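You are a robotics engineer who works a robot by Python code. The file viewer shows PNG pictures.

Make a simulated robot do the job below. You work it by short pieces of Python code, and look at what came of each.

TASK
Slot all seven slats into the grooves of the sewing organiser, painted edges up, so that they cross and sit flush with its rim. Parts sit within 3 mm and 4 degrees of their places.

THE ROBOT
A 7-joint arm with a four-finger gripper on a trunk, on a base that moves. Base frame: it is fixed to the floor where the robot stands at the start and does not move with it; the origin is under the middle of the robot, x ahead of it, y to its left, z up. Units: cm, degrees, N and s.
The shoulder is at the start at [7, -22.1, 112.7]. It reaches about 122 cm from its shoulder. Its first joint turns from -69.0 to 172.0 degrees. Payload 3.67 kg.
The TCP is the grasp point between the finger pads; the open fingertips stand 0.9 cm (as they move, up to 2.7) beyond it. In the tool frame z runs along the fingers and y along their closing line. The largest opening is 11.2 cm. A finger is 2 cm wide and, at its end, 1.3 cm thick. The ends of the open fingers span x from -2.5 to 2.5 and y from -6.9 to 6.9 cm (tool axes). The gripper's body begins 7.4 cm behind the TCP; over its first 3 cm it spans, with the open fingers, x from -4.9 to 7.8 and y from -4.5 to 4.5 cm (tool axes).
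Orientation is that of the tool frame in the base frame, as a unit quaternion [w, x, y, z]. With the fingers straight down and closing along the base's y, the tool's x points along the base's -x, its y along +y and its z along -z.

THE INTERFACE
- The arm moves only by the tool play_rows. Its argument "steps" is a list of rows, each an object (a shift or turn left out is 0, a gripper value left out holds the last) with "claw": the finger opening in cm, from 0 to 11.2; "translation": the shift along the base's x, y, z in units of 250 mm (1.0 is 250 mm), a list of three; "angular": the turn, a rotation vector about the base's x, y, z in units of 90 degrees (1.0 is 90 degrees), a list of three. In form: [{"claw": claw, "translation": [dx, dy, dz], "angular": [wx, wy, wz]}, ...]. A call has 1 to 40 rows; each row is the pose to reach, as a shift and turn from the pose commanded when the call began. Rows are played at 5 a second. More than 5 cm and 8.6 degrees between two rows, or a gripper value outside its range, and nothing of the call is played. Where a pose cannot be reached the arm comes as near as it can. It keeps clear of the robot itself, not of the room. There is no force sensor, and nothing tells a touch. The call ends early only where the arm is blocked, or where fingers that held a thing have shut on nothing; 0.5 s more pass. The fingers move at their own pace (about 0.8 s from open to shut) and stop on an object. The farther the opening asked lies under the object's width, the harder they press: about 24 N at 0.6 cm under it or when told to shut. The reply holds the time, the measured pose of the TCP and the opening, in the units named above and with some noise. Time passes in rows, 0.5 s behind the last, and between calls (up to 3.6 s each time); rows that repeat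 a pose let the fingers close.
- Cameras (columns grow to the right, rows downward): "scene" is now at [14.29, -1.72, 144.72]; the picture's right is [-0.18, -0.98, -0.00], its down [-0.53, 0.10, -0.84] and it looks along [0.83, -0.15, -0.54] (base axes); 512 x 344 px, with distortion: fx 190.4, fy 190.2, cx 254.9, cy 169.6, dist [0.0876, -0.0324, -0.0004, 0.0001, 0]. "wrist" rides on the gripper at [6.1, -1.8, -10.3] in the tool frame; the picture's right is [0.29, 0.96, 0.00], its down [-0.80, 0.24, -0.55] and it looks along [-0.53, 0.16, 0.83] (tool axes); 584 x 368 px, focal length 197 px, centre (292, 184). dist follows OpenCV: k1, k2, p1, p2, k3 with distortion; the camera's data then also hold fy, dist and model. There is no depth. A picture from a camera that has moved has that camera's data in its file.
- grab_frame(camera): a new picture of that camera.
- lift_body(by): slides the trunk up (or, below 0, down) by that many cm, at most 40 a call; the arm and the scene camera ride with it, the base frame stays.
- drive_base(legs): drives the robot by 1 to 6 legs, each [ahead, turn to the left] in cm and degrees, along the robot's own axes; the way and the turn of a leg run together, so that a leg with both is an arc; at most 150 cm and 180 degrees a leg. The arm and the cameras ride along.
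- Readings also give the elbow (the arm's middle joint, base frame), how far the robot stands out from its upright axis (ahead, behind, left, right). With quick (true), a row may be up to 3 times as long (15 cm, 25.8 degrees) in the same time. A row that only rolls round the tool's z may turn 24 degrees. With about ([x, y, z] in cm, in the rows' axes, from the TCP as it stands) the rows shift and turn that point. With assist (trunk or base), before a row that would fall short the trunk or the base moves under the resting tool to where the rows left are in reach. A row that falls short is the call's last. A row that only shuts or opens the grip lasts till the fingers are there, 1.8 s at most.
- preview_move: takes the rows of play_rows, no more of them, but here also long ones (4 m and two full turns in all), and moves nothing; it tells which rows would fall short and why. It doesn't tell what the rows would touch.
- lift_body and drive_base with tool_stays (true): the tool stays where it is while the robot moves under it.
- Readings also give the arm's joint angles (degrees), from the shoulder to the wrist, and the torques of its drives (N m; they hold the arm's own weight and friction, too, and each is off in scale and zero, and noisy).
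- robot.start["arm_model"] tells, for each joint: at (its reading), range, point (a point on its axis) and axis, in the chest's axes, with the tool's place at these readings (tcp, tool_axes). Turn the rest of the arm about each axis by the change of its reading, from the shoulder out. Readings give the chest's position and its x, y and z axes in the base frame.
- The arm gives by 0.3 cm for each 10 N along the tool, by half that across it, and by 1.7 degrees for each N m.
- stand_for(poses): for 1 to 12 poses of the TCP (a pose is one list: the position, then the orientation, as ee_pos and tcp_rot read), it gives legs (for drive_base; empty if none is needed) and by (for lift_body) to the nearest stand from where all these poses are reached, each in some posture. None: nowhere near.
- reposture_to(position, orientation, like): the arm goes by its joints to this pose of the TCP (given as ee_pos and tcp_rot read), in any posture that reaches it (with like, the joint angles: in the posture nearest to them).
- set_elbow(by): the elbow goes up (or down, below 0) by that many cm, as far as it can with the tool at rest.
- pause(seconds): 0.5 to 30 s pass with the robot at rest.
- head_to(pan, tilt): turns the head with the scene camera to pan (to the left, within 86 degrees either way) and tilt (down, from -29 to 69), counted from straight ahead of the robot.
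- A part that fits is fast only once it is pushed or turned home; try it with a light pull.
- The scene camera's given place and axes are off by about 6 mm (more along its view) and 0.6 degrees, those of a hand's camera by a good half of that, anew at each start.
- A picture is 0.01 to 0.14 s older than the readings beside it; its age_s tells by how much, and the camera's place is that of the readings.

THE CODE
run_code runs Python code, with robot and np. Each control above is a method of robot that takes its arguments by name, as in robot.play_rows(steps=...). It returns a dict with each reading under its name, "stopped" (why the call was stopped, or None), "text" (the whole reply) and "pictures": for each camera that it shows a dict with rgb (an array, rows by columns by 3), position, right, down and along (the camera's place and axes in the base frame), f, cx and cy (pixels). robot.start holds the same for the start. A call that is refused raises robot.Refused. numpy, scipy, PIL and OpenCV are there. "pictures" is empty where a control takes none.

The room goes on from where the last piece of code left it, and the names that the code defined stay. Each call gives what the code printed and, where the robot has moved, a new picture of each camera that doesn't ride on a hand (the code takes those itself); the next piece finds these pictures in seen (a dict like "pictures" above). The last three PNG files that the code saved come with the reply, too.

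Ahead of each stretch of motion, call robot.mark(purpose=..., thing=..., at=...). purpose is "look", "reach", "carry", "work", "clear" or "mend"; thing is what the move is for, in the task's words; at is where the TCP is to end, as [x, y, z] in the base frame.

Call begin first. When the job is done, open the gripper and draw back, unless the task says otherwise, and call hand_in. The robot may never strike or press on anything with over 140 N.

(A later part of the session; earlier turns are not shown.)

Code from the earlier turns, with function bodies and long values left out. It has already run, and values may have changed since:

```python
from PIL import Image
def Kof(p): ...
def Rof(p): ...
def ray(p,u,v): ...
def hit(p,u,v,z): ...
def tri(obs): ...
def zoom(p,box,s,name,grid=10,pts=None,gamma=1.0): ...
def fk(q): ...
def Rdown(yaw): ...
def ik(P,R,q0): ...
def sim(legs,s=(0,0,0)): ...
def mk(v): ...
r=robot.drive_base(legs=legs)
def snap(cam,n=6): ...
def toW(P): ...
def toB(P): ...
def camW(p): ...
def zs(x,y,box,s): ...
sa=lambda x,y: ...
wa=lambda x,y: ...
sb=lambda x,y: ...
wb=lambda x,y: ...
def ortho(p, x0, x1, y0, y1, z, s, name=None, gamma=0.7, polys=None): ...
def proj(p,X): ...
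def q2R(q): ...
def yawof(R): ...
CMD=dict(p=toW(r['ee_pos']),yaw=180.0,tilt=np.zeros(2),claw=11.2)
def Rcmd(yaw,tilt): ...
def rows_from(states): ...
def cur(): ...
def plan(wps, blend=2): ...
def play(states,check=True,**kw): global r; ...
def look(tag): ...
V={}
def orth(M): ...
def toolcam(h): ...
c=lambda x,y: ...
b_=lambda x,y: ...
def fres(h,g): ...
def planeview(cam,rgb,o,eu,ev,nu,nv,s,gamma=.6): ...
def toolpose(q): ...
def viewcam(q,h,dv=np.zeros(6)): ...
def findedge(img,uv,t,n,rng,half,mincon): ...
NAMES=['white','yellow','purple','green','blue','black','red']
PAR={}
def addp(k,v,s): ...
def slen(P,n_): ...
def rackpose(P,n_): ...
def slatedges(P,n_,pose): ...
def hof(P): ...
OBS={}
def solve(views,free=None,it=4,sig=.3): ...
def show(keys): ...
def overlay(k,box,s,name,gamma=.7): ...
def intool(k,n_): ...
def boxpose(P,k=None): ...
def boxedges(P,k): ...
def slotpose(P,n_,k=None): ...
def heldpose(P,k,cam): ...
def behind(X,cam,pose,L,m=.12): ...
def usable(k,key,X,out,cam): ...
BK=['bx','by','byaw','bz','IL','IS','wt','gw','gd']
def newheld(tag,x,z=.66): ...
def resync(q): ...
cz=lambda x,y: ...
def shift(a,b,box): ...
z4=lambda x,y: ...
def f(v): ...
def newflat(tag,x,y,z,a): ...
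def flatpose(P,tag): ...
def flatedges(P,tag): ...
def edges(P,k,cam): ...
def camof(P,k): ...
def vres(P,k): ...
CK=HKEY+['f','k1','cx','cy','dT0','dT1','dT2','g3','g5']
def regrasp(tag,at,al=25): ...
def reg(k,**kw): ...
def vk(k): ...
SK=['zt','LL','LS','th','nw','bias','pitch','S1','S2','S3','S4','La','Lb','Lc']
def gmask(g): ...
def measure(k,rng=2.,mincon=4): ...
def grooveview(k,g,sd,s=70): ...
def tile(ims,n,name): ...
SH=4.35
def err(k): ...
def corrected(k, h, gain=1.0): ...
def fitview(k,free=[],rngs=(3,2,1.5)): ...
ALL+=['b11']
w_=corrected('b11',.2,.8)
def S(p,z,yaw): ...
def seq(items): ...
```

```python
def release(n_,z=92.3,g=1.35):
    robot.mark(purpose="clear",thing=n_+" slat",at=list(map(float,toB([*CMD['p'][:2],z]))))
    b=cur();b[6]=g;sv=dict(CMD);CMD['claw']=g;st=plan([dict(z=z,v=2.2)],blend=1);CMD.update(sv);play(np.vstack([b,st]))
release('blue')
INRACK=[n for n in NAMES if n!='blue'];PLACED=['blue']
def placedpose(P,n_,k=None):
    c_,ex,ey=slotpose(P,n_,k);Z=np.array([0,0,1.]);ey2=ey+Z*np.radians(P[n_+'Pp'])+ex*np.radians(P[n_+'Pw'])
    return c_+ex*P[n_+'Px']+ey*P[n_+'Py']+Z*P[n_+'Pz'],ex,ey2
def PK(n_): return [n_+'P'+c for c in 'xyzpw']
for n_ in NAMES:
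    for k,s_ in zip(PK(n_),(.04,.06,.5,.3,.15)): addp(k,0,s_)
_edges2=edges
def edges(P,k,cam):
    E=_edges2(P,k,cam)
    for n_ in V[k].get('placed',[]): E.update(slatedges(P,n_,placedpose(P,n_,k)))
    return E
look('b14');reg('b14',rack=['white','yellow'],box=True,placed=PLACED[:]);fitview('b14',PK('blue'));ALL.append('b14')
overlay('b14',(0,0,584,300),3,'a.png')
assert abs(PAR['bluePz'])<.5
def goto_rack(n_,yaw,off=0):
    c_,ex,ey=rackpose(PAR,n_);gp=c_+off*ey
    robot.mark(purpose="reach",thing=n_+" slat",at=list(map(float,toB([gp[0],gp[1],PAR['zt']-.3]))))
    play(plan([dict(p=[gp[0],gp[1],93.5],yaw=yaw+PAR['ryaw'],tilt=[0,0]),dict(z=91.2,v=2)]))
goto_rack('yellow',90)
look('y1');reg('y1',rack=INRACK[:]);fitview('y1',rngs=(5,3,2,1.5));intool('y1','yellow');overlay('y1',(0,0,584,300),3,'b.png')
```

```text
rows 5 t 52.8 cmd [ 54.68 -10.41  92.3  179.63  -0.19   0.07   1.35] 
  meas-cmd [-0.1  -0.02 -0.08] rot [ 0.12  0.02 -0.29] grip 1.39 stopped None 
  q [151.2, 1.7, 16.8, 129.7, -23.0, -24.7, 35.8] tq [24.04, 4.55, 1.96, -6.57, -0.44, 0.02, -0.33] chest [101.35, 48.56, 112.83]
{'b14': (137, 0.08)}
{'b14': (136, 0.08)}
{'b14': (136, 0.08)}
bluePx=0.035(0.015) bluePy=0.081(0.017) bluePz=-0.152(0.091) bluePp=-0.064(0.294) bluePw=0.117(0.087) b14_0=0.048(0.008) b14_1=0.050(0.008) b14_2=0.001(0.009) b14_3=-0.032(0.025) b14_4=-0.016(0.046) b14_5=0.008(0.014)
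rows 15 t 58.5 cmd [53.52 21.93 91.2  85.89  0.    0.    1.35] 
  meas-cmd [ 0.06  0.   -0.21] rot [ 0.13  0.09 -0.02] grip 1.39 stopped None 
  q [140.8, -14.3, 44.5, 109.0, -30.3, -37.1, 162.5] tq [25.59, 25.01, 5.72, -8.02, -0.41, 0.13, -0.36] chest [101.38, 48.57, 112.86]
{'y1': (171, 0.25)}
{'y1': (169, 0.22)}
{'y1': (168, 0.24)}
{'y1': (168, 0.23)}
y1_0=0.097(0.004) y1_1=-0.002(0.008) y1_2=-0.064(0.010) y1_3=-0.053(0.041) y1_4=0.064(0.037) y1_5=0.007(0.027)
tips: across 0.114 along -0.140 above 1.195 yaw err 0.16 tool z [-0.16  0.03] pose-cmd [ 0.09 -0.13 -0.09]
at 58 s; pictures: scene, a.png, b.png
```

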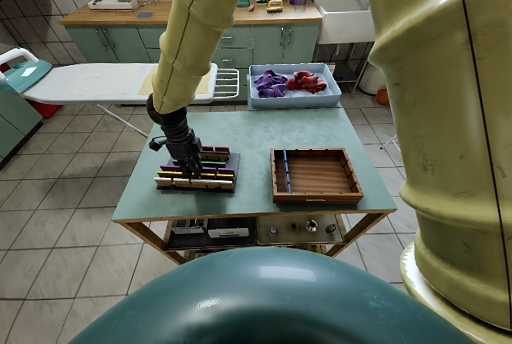

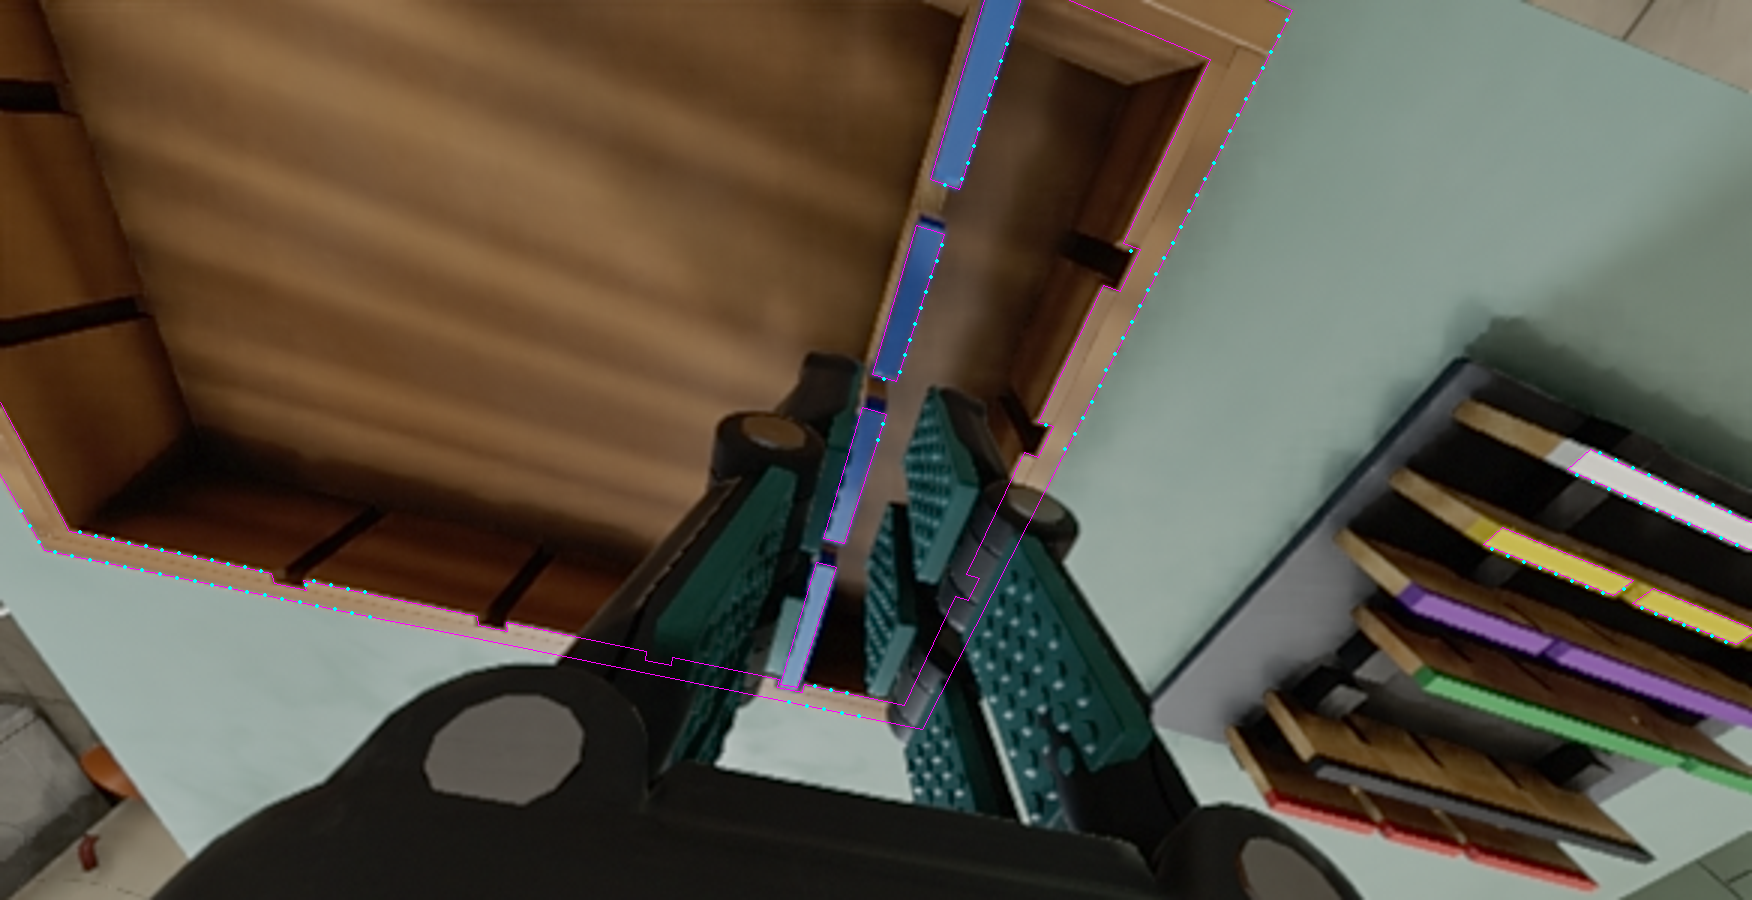

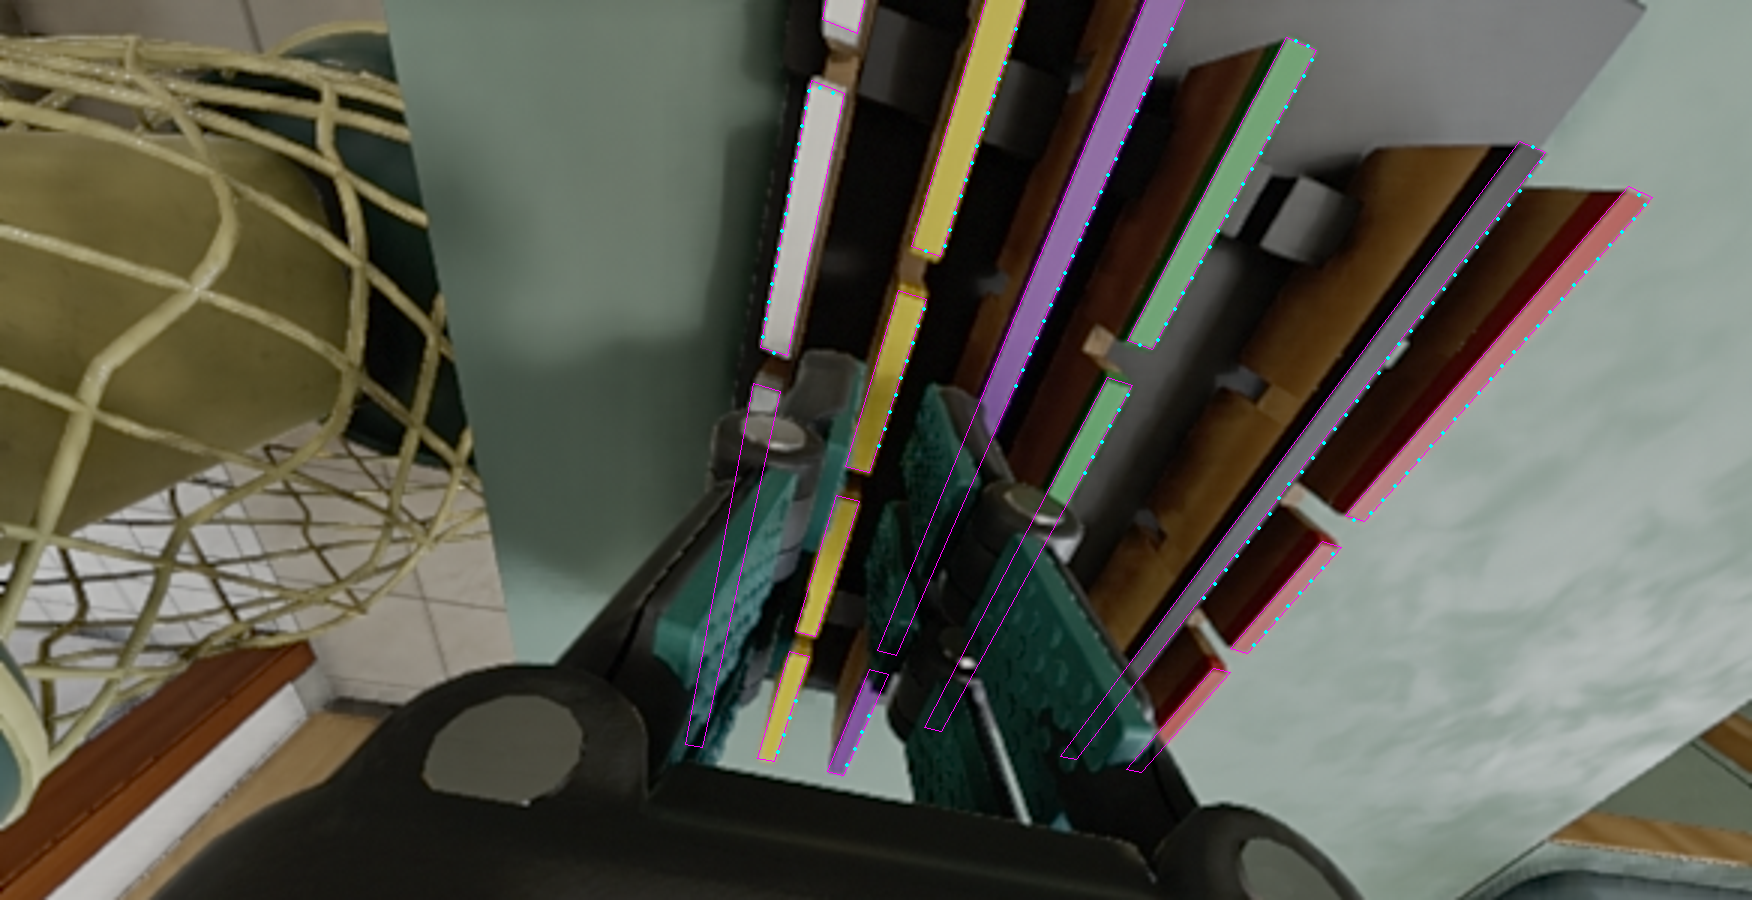

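```python
ALL.append('y1');solve(ALL,sig=.3,it=2);measure('y1',1.5);solve(ALL,sig=.3,it=2);show(CK+SK+BK+['rx','ry','ryaw']+vk('y1'))
def grasp(k,n_,off=0,depth=3.0,lift=1.2):
    intool(k,n_);cam=camof(PAR,k);c_,ex,ey=rackpose(PAR,n_)
    tip=cam['P']+cam['R']@np.array([0,-.035,2.7]);T=c_+off*ey-[0,0,depth]
    ya=(yawof(cam['R'])-np.degrees(np.arctan2(ey[1],ey[0]))+90)%180-90;tl=np.degrees(np.cross([0,0,1],-cam['R'][:,2]))[:2]
    d=T-tip;st=plan([dict(d=[d[0],d[1],-1],yaw=CMD['yaw']-.5*ya,tilt=CMD['tilt']-.5*tl,n=1),dict(d=[0,0,d[2]+1],v=1.6)],blend=1)
    b=st[-1].copy();b[6]=0;c1=b.copy();c1[2]+=lift*.35;c2=b.copy();c2[2]+=lift
    play(np.vstack([st,b,c1,c2]))
def newheld(tag,x,z=-.3):
    addp(tag+'x',x,.15);addp(tag+'y',-.035,.03);addp(tag+'z',z,.12);addp(tag+'p',0,.3);addp(tag+'w',0.04,.08)
    return [tag+c for c in 'xyzpw']
grasp('y1','yellow');INRACK.remove('yellow')
look('y2');HK=newheld('Hy',0);reg('y2',rack=INRACK[:],held=('yellow',1,'Hy'));fitview('y2',HK);overlay('y2',(150,0,584,280),4,'a.png')
```

```text
{'w1': (191, 0.09), 'b1': (172, 0.1), 'b2': (183, 0.09), 'b3': (206, 0.08), 'b4': (244, 0.11), 'fing': (22, 0.19), 'b5': (229, 0.11), 'b10': (180, 0.1), 'b6': (196, 0.09), 'b7': (112, 0.27), 'b11': (153, 0.09), 'b14': (136, 0.07), 'y1': (168, 0.08)}
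{'w1': (191, 0.09), 'b1': (172, 0.11), 'b2': (183, 0.09), 'b3': (206, 0.08), 'b4': (244, 0.11), 'fing': (22, 0.19), 'b5': (229, 0.11), 'b10': (180, 0.1), 'b6': (196, 0.09), 'b7': (112, 0.27), 'b11': (153, 0.09), 'b14': (136, 0.07), 'y1': (168, 0.09)}
h0=0.039(0.036) h1=0.349(0.031) h2=0.043(0.109) h3=0.264(0.037) h4=-0.435(0.075) h5=-0.031(0.068) f=197.691(0.362) k1=0.000(0.000) cx=291.665(0.242) cy=183.416(0.358) dT0=0.020(0.051) dT1=-0.042(0.035) dT2=0.006(0.074) g3=2.707(0.098) g5=0.154(0.037) zt=87.225(0.110) LL=26.639(0.050) LS=19.677(0.035) th=0.641(0.006) nw=0.932(0.016) bias=0.404(0.032) pitch=2.691(0.009) S1=8.818(0.035) S2=4.228(0.018) S3=-1.179(0.012) S4=-7.176(0.014) La=3.798(0.013) Lb=-1.374(0.011) Lc=-5.738(0.015) bx=54.659(0.042) by=-19.232(0.048) byaw=-0.434(0.071) bz=87.650(0.110) IL=26.005(0.050) IS=19.022(0.034) wt=1.039(0.006) gw=0.905(0.023) gd=0.426(0.005) rx=58.868(0.030) ry=21.577(0.080) ryaw=-4.127(0.101) y1_0=0.047(0.038) y1_1=0.051(0.039) y1_2=-0.056(0.021) y1_3=-0.020(0.044) y1_4=0.023(0.046) y1_5=0.025(0.032)
tips: across 0.108 along -0.110 above 1.204 yaw err 0.14 tool z [-0.12  0.07] pose-cmd [ 0.04 -0.08 -0.08]
rows 7 t 61.0 cmd [53.49 22.02 88.2  85.82 -0.03 -0.06  0.  ] 
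  meas-cmd [ 0.04 -0.22 -0.02] rot [0.16 0.15 0.04] grip 0.6 stopped None 
  q [137.7, -14.9, 43.9, 109.0, -34.5, -35.3, 165.9] tq [26.84, 24.18, 6.33, -7.7, -0.39, 0.07, -0.37] chest [101.33, 48.6, 112.91]
{'y2': (204, 0.09)}
{'y2': (205, 0.09)}
{'y2': (205, 0.09)}
Hyx=0.139(0.011) Hyy=0.016(0.009) Hyz=-0.298(0.041) Hyp=0.116(0.238) Hyw=0.078(0.052) y2_0=0.057(0.003) y2_1=-0.065(0.005) y2_2=-0.012(0.007) y2_3=-0.013(0.031) y2_4=0.094(0.028) y2_5=0.008(0.024)
at 61 s; pictures: scene, a.png
```

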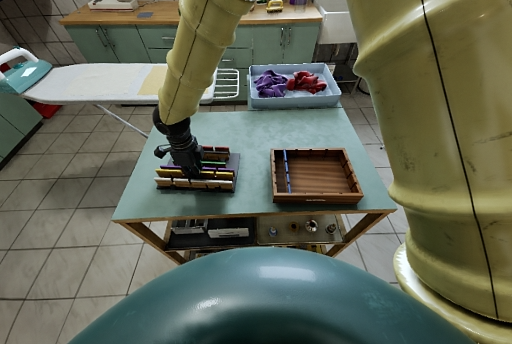

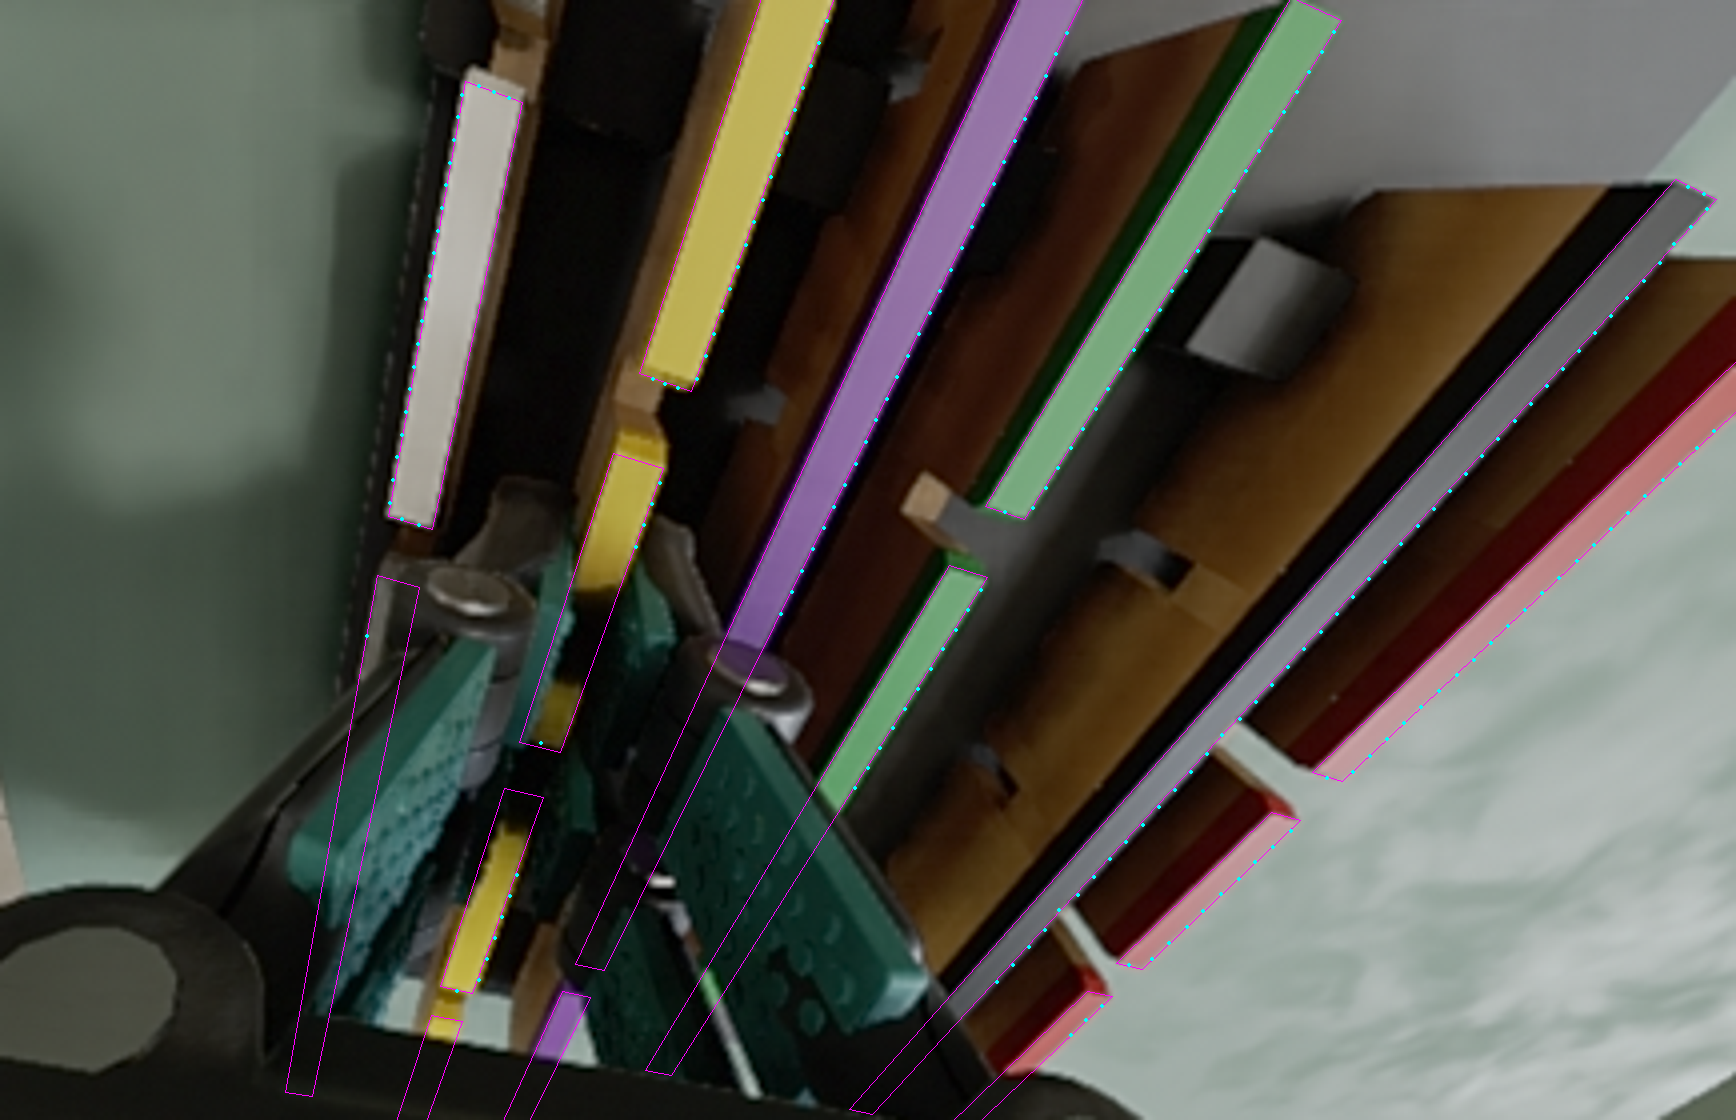

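```python
def carry(n_,tag,yaw,h=.9,zc=94.3,v=3.2,via=[]):
    T,tx,ty=slotpose(PAR,n_);yw=yaw+PAR['byaw'];p_=T-Rdown(yw)@np.array([PAR[tag+'x'],PAR[tag+'y'],PAR[tag+'z']])
    robot.mark(purpose="carry",thing=n_+" slat",at=list(map(float,toB(p_))))
    st=plan([dict(z=zc,v=2.4)]+via+[dict(p=[p_[0],p_[1],zc],yaw=yw,v=v,tilt=[0,0]),dict(z=p_[2]+SH+h,v=1.2)]);play(st)
    assert not r['stopped']
carry('yellow','Hy',90)
look('y3');reg('y3',box=True,placed=PLACED[:],held=('yellow',1,'Hy'));fitview('y3');solve(['y2','y3'],free=HK+vk('y3'));show(HK);err('y3');overlay('y3',(0,0,584,300),3,'a.png')
```

```text
rows 19 t 65.2 cmd [ 48.9  -19.33  92.6   89.57   0.     0.     0.  ] 
  meas-cmd [ 0.1   0.03 -0.09] rot [ 0.11 -0.01 -0.13] grip 0.6 stopped None 
  q [154.6, 15.4, 12.0, 138.8, -47.5, -25.9, 139.7] tq [21.34, -7.94, 5.23, -5.07, -0.47, 0.2, -0.31] chest [101.34, 48.53, 112.79]
{'y3': (189, 0.13)}
{'y3': (188, 0.12)}
{'y3': (187, 0.12)}
y3_0=0.065(0.007) y3_1=0.029(0.006) y3_2=0.059(0.010) y3_3=0.021(0.031) y3_4=0.023(0.042) y3_5=0.049(0.024)
{'y2': (205, 0.1), 'y3': (187, 0.1)}
Hyx=0.145(0.010) Hyy=0.016(0.008) Hyz=-0.292(0.036) Hyp=0.041(0.228) Hyw=0.098(0.047)
yellow bottom edge off slot: dx 0.017 dy -0.010 height 0.818 yaw -0.08 | tool tilt [ 0.08 -0.06] slat tilt [ 0.12 -0.06] pose-cmd [ 0.01 -0.03 -0.08]
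at 65 s; pictures: scene, a.png
```

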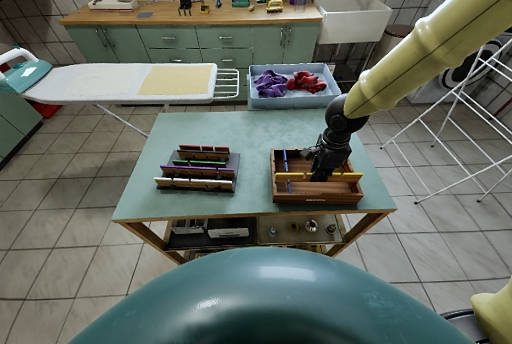

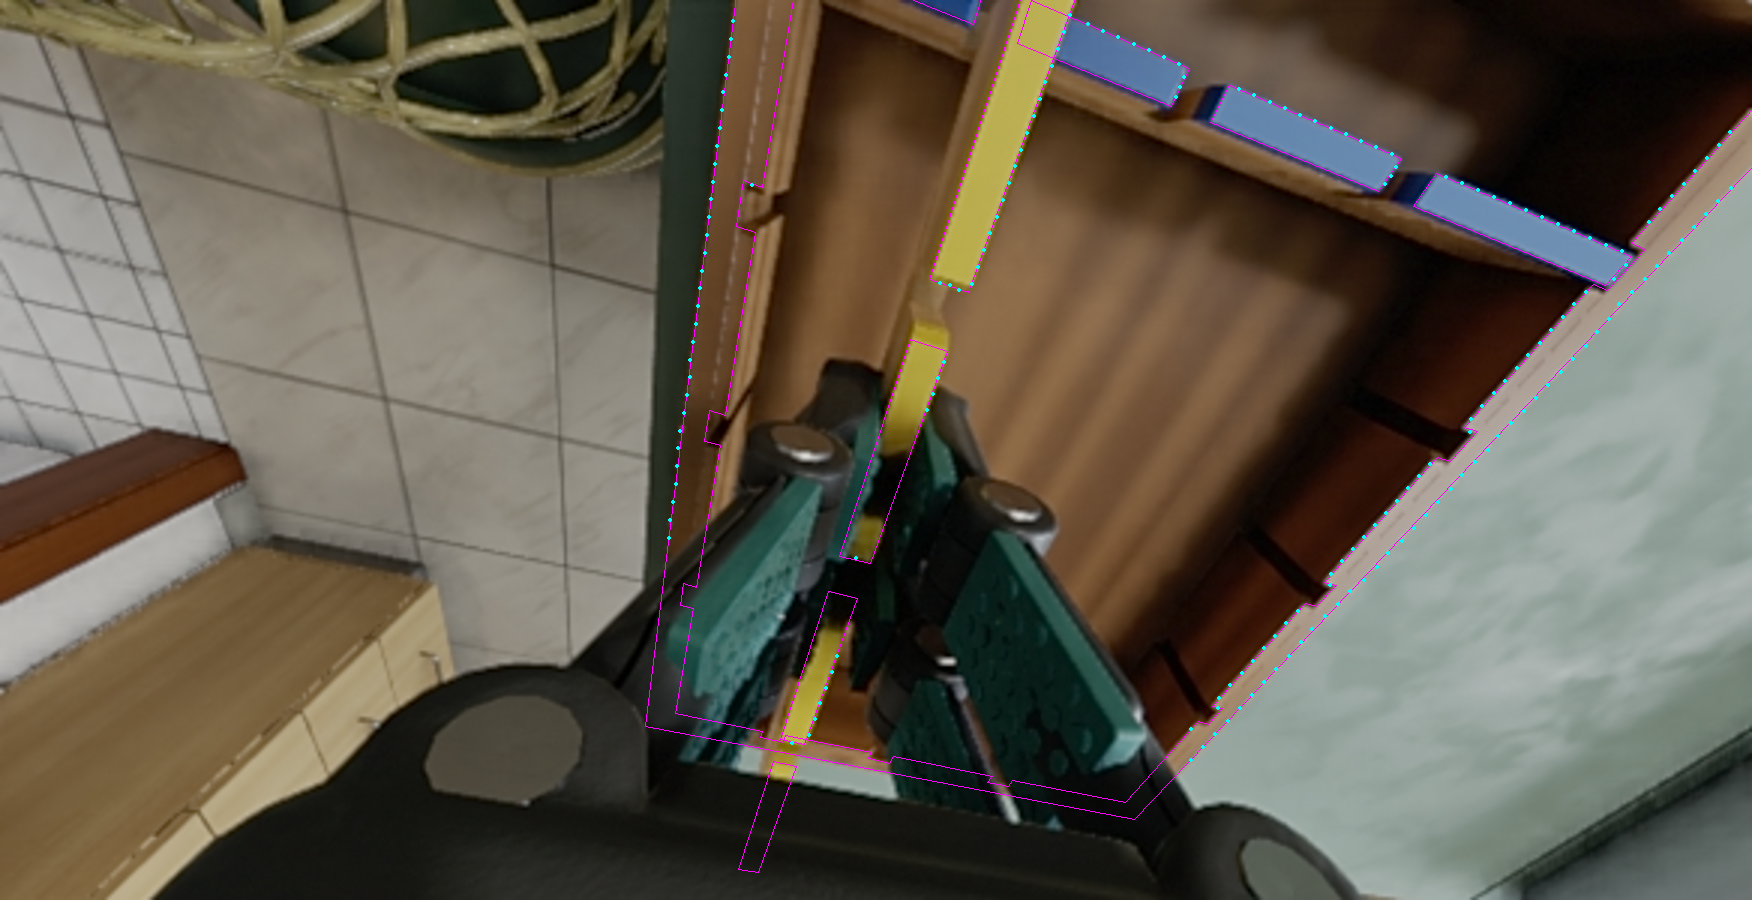

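```python
def slip(k,tag):
    O=OBS[k];n_=V[k]['held'][0];rs=vres(PAR,k);e=np.array([x for x,o in zip(rs,O) if o[0][0]==n_ and o[0][1]=='e']);s_=np.array([x for x,o in zip(rs,O) if o[0][0]==n_ and o[0][1]=='s'])
    print('held residual px: ends',e,'sides n',len(s_),'rms',np.sqrt(np.mean(s_**2)).round(2) if len(s_) else None)
    return len(s_)>8 and np.median(np.abs(s_))<.45 and (len(e)==0 or np.median(np.abs(e))<.6)
def enter(k0,k1,h=-.7):
    w_=corrected(k0,.25,.8);w_['n']=1.5
    play(plan([w_,dict(d=[0,0,h-.25],v=.4)],blend=1))
    look(k1);reg(k1,**{a:V[k0].get(a,[]) for a in('rack','box','placed','held')});fitview(k1);d=err(k1)[0]
    return slip(k1,V[k0]['held'][2]) and abs(d[2]-h)<.25 and not r['stopped']
def home(k1,k2,h=-4.42):
    d,ya,tl,bot,cam=err(k1)
    play(plan([dict(d=[-d[0]*.5,-d[1]*.5,h+.4-d[2]],v=.8,yaw=CMD['yaw']-ya*.3),dict(d=[0,0,-.4],v=.4)],blend=1))
    look(k2);reg(k2,**{a:V[k1].get(a,[]) for a in('rack','box','placed','held')});fitview(k2);d=err(k2)[0]
    return slip(k2,V[k1]['held'][2]) and abs(d[2]-h)<.25 and not r['stopped']
ok=enter('y3','y4');print(ok);overlay('y4',(0,0,584,300),3,'a.png')
if ok: print(home('y4','y5'));overlay('y5',(0,0,584,300),3,'a.png')
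```

```text
yellow bottom edge off slot: dx 0.017 dy -0.010 height 0.818 yaw -0.08 | tool tilt [ 0.08 -0.06] slat tilt [ 0.12 -0.06] pose-cmd [ 0.01 -0.03 -0.08]
rows 5 t 66.7 cmd [ 48.89 -19.31  91.08  89.63  -0.06   0.05   0.  ] 
  meas-cmd [ 0.03 -0.12  0.03] rot [ 0.18 -0.06 -0.2 ] grip 0.6 stopped None 
  q [153.0, 13.8, 11.1, 138.9, -48.2, -23.3, 140.2] tq [22.02, -6.08, 5.3, -5.0, -0.29, 0.52, -0.34] chest [101.32, 48.52, 112.79]
{'y4': (183, 0.22)}
{'y4': (182, 0.25)}
{'y4': (182, 0.25)}
y4_0=0.081(0.006) y4_1=0.127(0.005) y4_2=-0.004(0.009) y4_3=-0.029(0.032) y4_4=0.043(0.040) y4_5=0.095(0.022)
yellow bottom edge off slot: dx 0.012 dy -0.085 height -0.637 yaw -0.06 | tool tilt [ 0.04 -0.03] slat tilt [ 0.08 -0.03] pose-cmd [ 0.02 -0.11 -0.01]
held residual px: ends [ 0.36  0.72 -0.22 -0.92 -0.86] sides n 27 rms 0.22
False
at 67 s; pictures: scene, a.png
```

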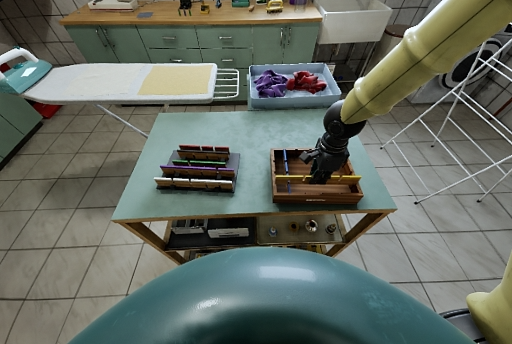

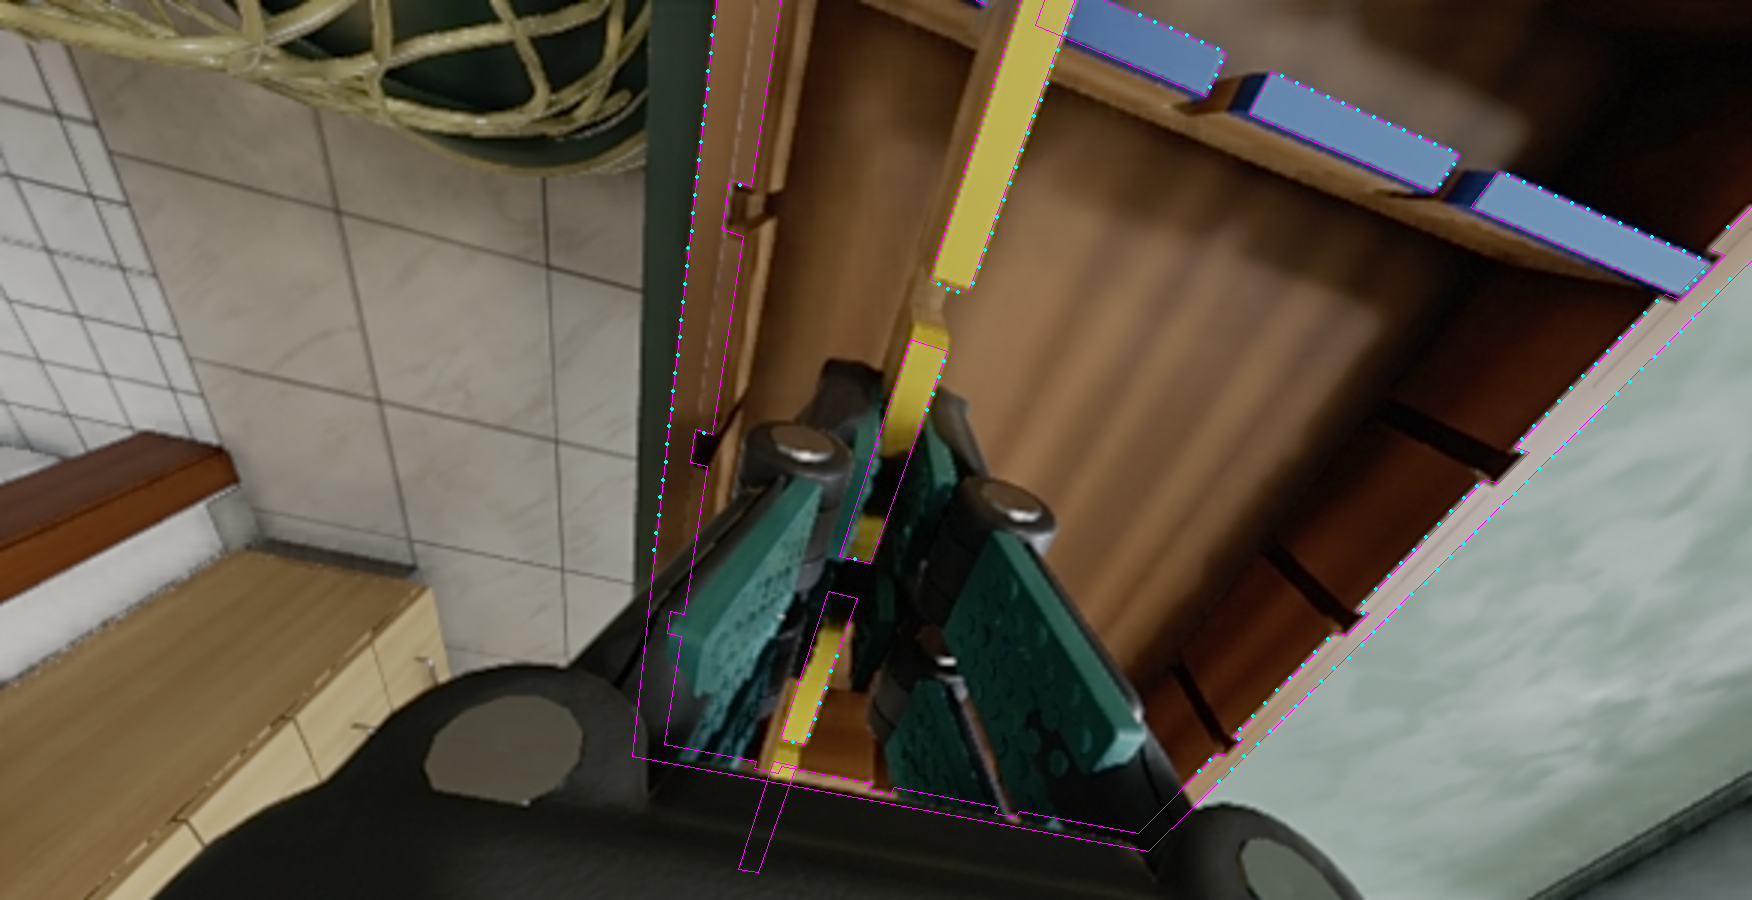

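```python
look('y4b');reg('y4b',**{a:V['y4'].get(a,[]) for a in('rack','box','placed','held')});fitview('y4b',PK('blue'));err('y4b');slip('y4b','Hy');slip('y3','Hy');slip('y2','Hy')
def strip(k,box=(250,0,370,270),s=5): return Image.fromarray((255*(np.clip(V[k]['rgb'],0,255)/255)**.7).astype(np.uint8)).crop(box).resize(((box[2]-box[0])*s,(box[3]-box[1])*s),Image.BICUBIC)
tile([strip(k) for k in('y3','y4','y4b')],3,'a.png');zoom(snap('scene'),(260,130,380,215),10,'b.png',gamma=.8)
```

```text
{'y4b': (183, 0.17)}
{'y4b': (182, 0.2)}
{'y4b': (182, 0.21)}
bluePx=0.022(0.015) bluePy=0.012(0.027) bluePz=-0.022(0.050) bluePp=-0.038(0.192) bluePw=0.156(0.058) y4b_0=0.078(0.007) y4b_1=0.143(0.011) y4b_2=-0.004(0.011) y4b_3=-0.021(0.033) y4b_4=0.030(0.046) y4b_5=0.087(0.030)
yellow bottom edge off slot: dx 0.010 dy -0.069 height -0.637 yaw -0.07 | tool tilt [ 0.05 -0.04] slat tilt [ 0.09 -0.04] pose-cmd [ 0.02 -0.09 -0.01]
held residual px: ends [ 0.36  0.72 -0.23 -0.9  -0.85] sides n 27 rms 0.22
held residual px: ends [-0.11  1.11  0.28  0.36 -0.04] sides n 27 rms 0.05
held residual px: ends [-0.03  1.29 -0.22 -0.28 -0.11] sides n 27 rms 0.06
at 67 s; pictures: a.png, b.png
```

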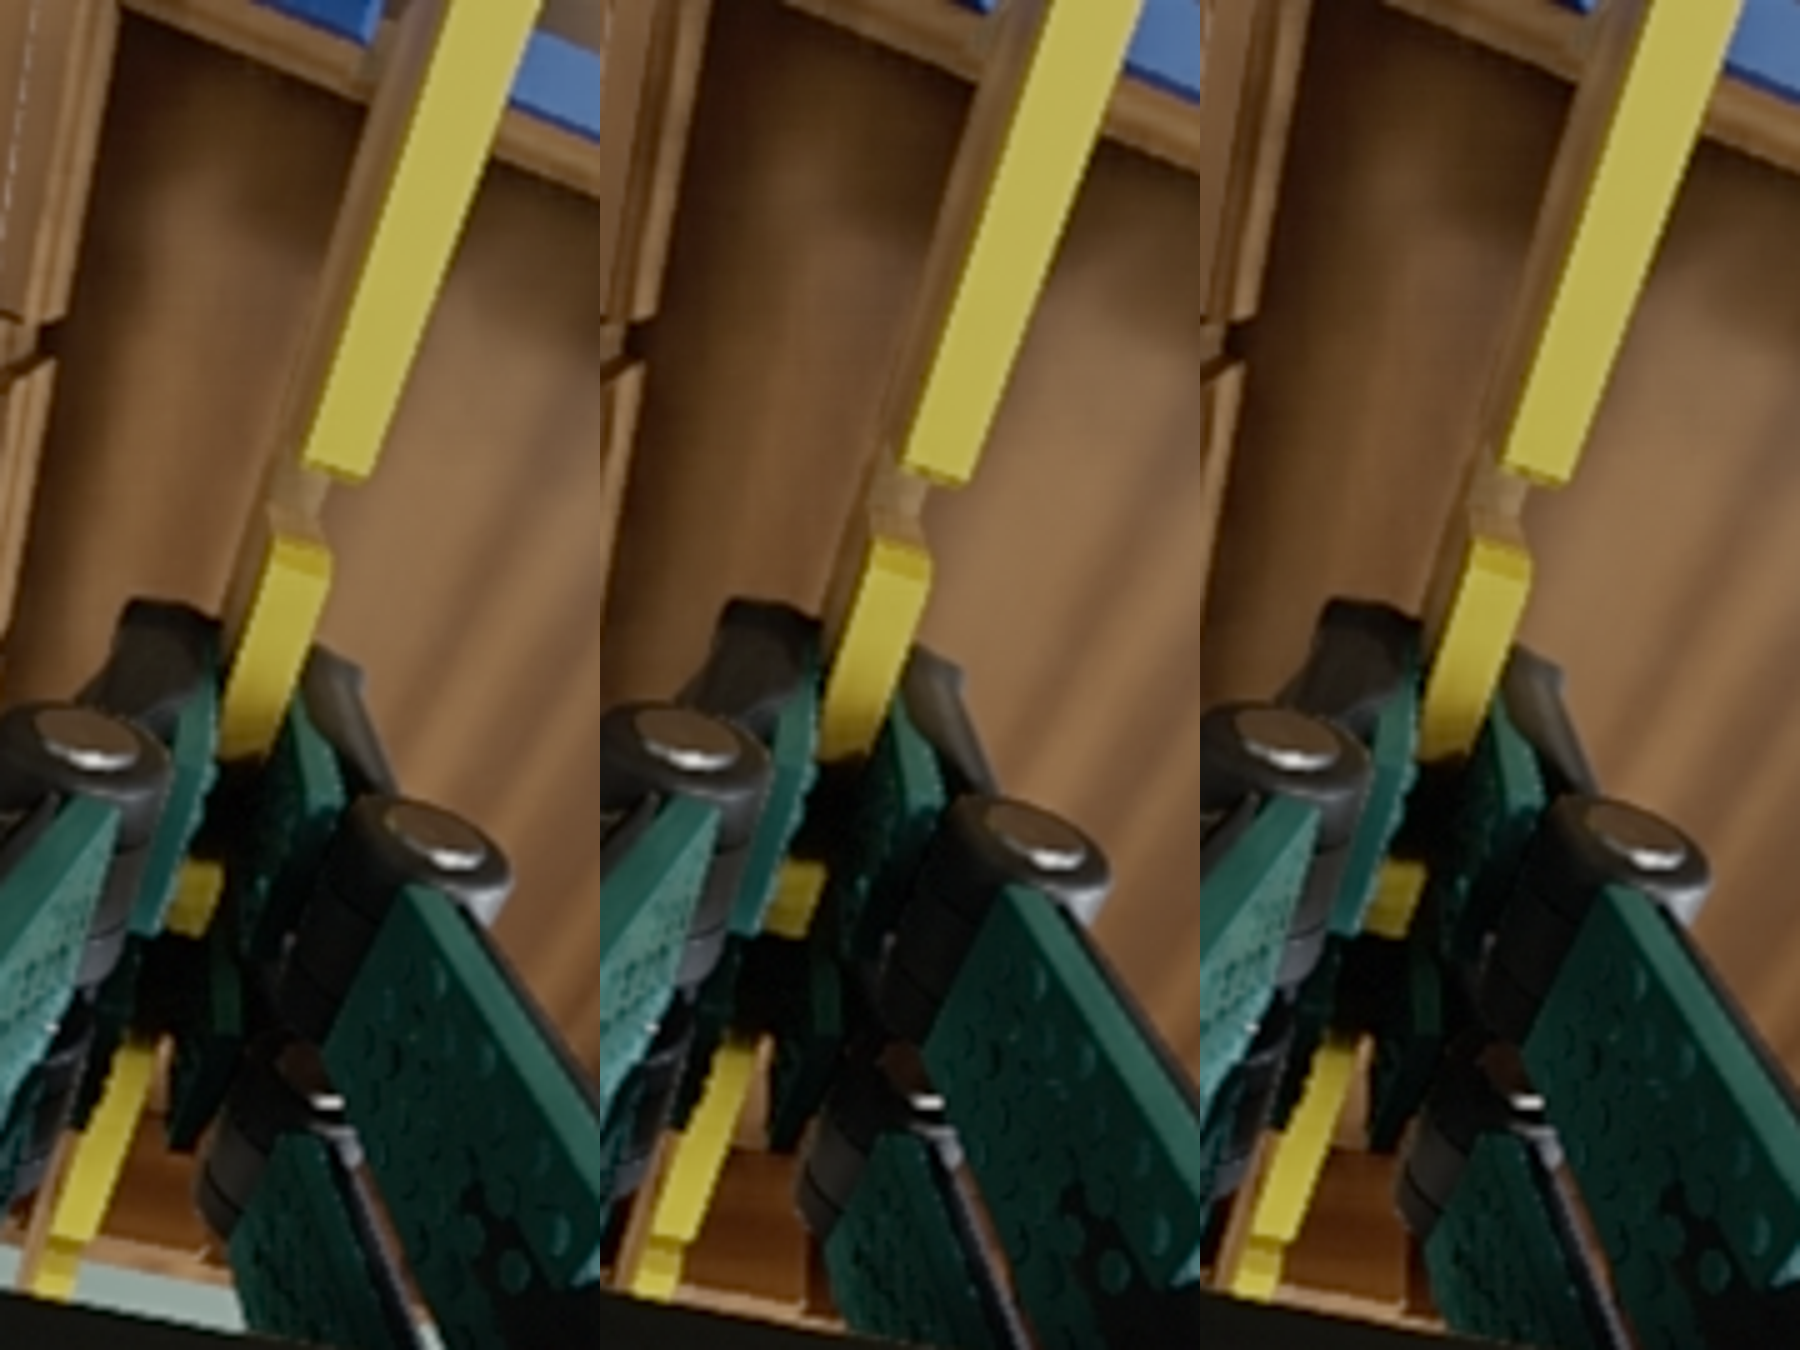

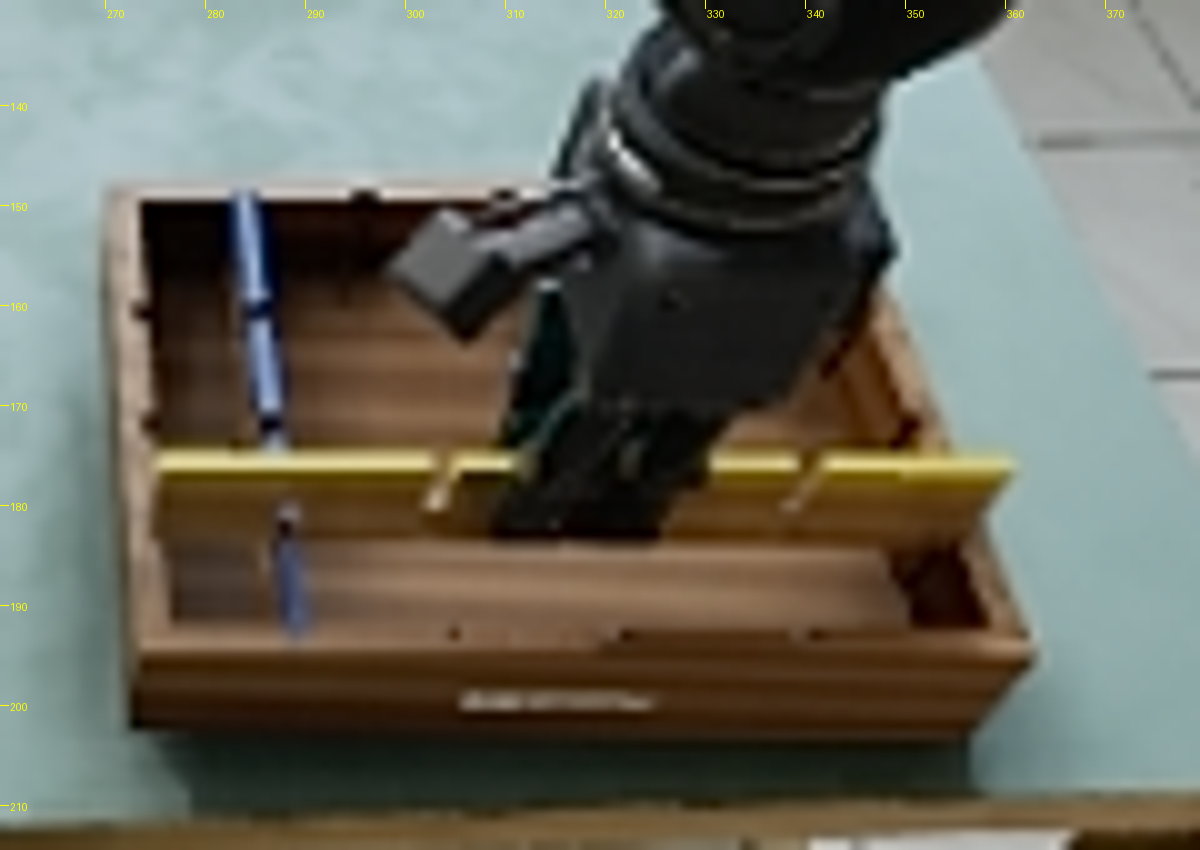

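```python
print(home('y4b','y5'));overlay('y5',(0,0,584,300),3,'a.png');zoom(snap('scene'),(260,130,380,215),10,'b.png',gamma=.8)
```

```text
yellow bottom edge off slot: dx 0.010 dy -0.069 height -0.637 yaw -0.07 | tool tilt [ 0.05 -0.04] slat tilt [ 0.09 -0.04] pose-cmd [ 0.02 -0.09 -0.01]
rows 7 t 68.2 cmd [ 48.89 -19.28  87.3   89.65  -0.06   0.05   0.  ] 
  meas-cmd [-0.04 -0.12 -0.03] rot [-0.18 -0.13 -0.22] grip 0.6 stopped None 
  q [148.6, 9.4, 9.0, 138.8, -50.6, -16.9, 142.8] tq [22.42, -1.05, 4.95, -3.05, -0.31, 1.31, -0.28] chest [101.37, 48.52, 112.78]
{'y5': (144, 0.24)}
{'y5': (144, 0.25)}
{'y5': (144, 0.25)}
y5_0=0.137(0.004) y5_1=0.096(0.004) y5_2=0.011(0.007) y5_3=-0.048(0.033) y5_4=0.020(0.032) y5_5=0.037(0.027)
yellow bottom edge off slot: dx -0.052 dy -0.090 height -4.387 yaw -0.09 | tool tilt [-0.34  0.07] slat tilt [-0.3   0.07] pose-cmd [-0.03 -0.12  0.02]
held residual px: ends [ 0.35  0.73 -0.3  -0.96 -0.89] sides n 27 rms 0.16
False
at 68 s; pictures: scene, a.png, b.png
```

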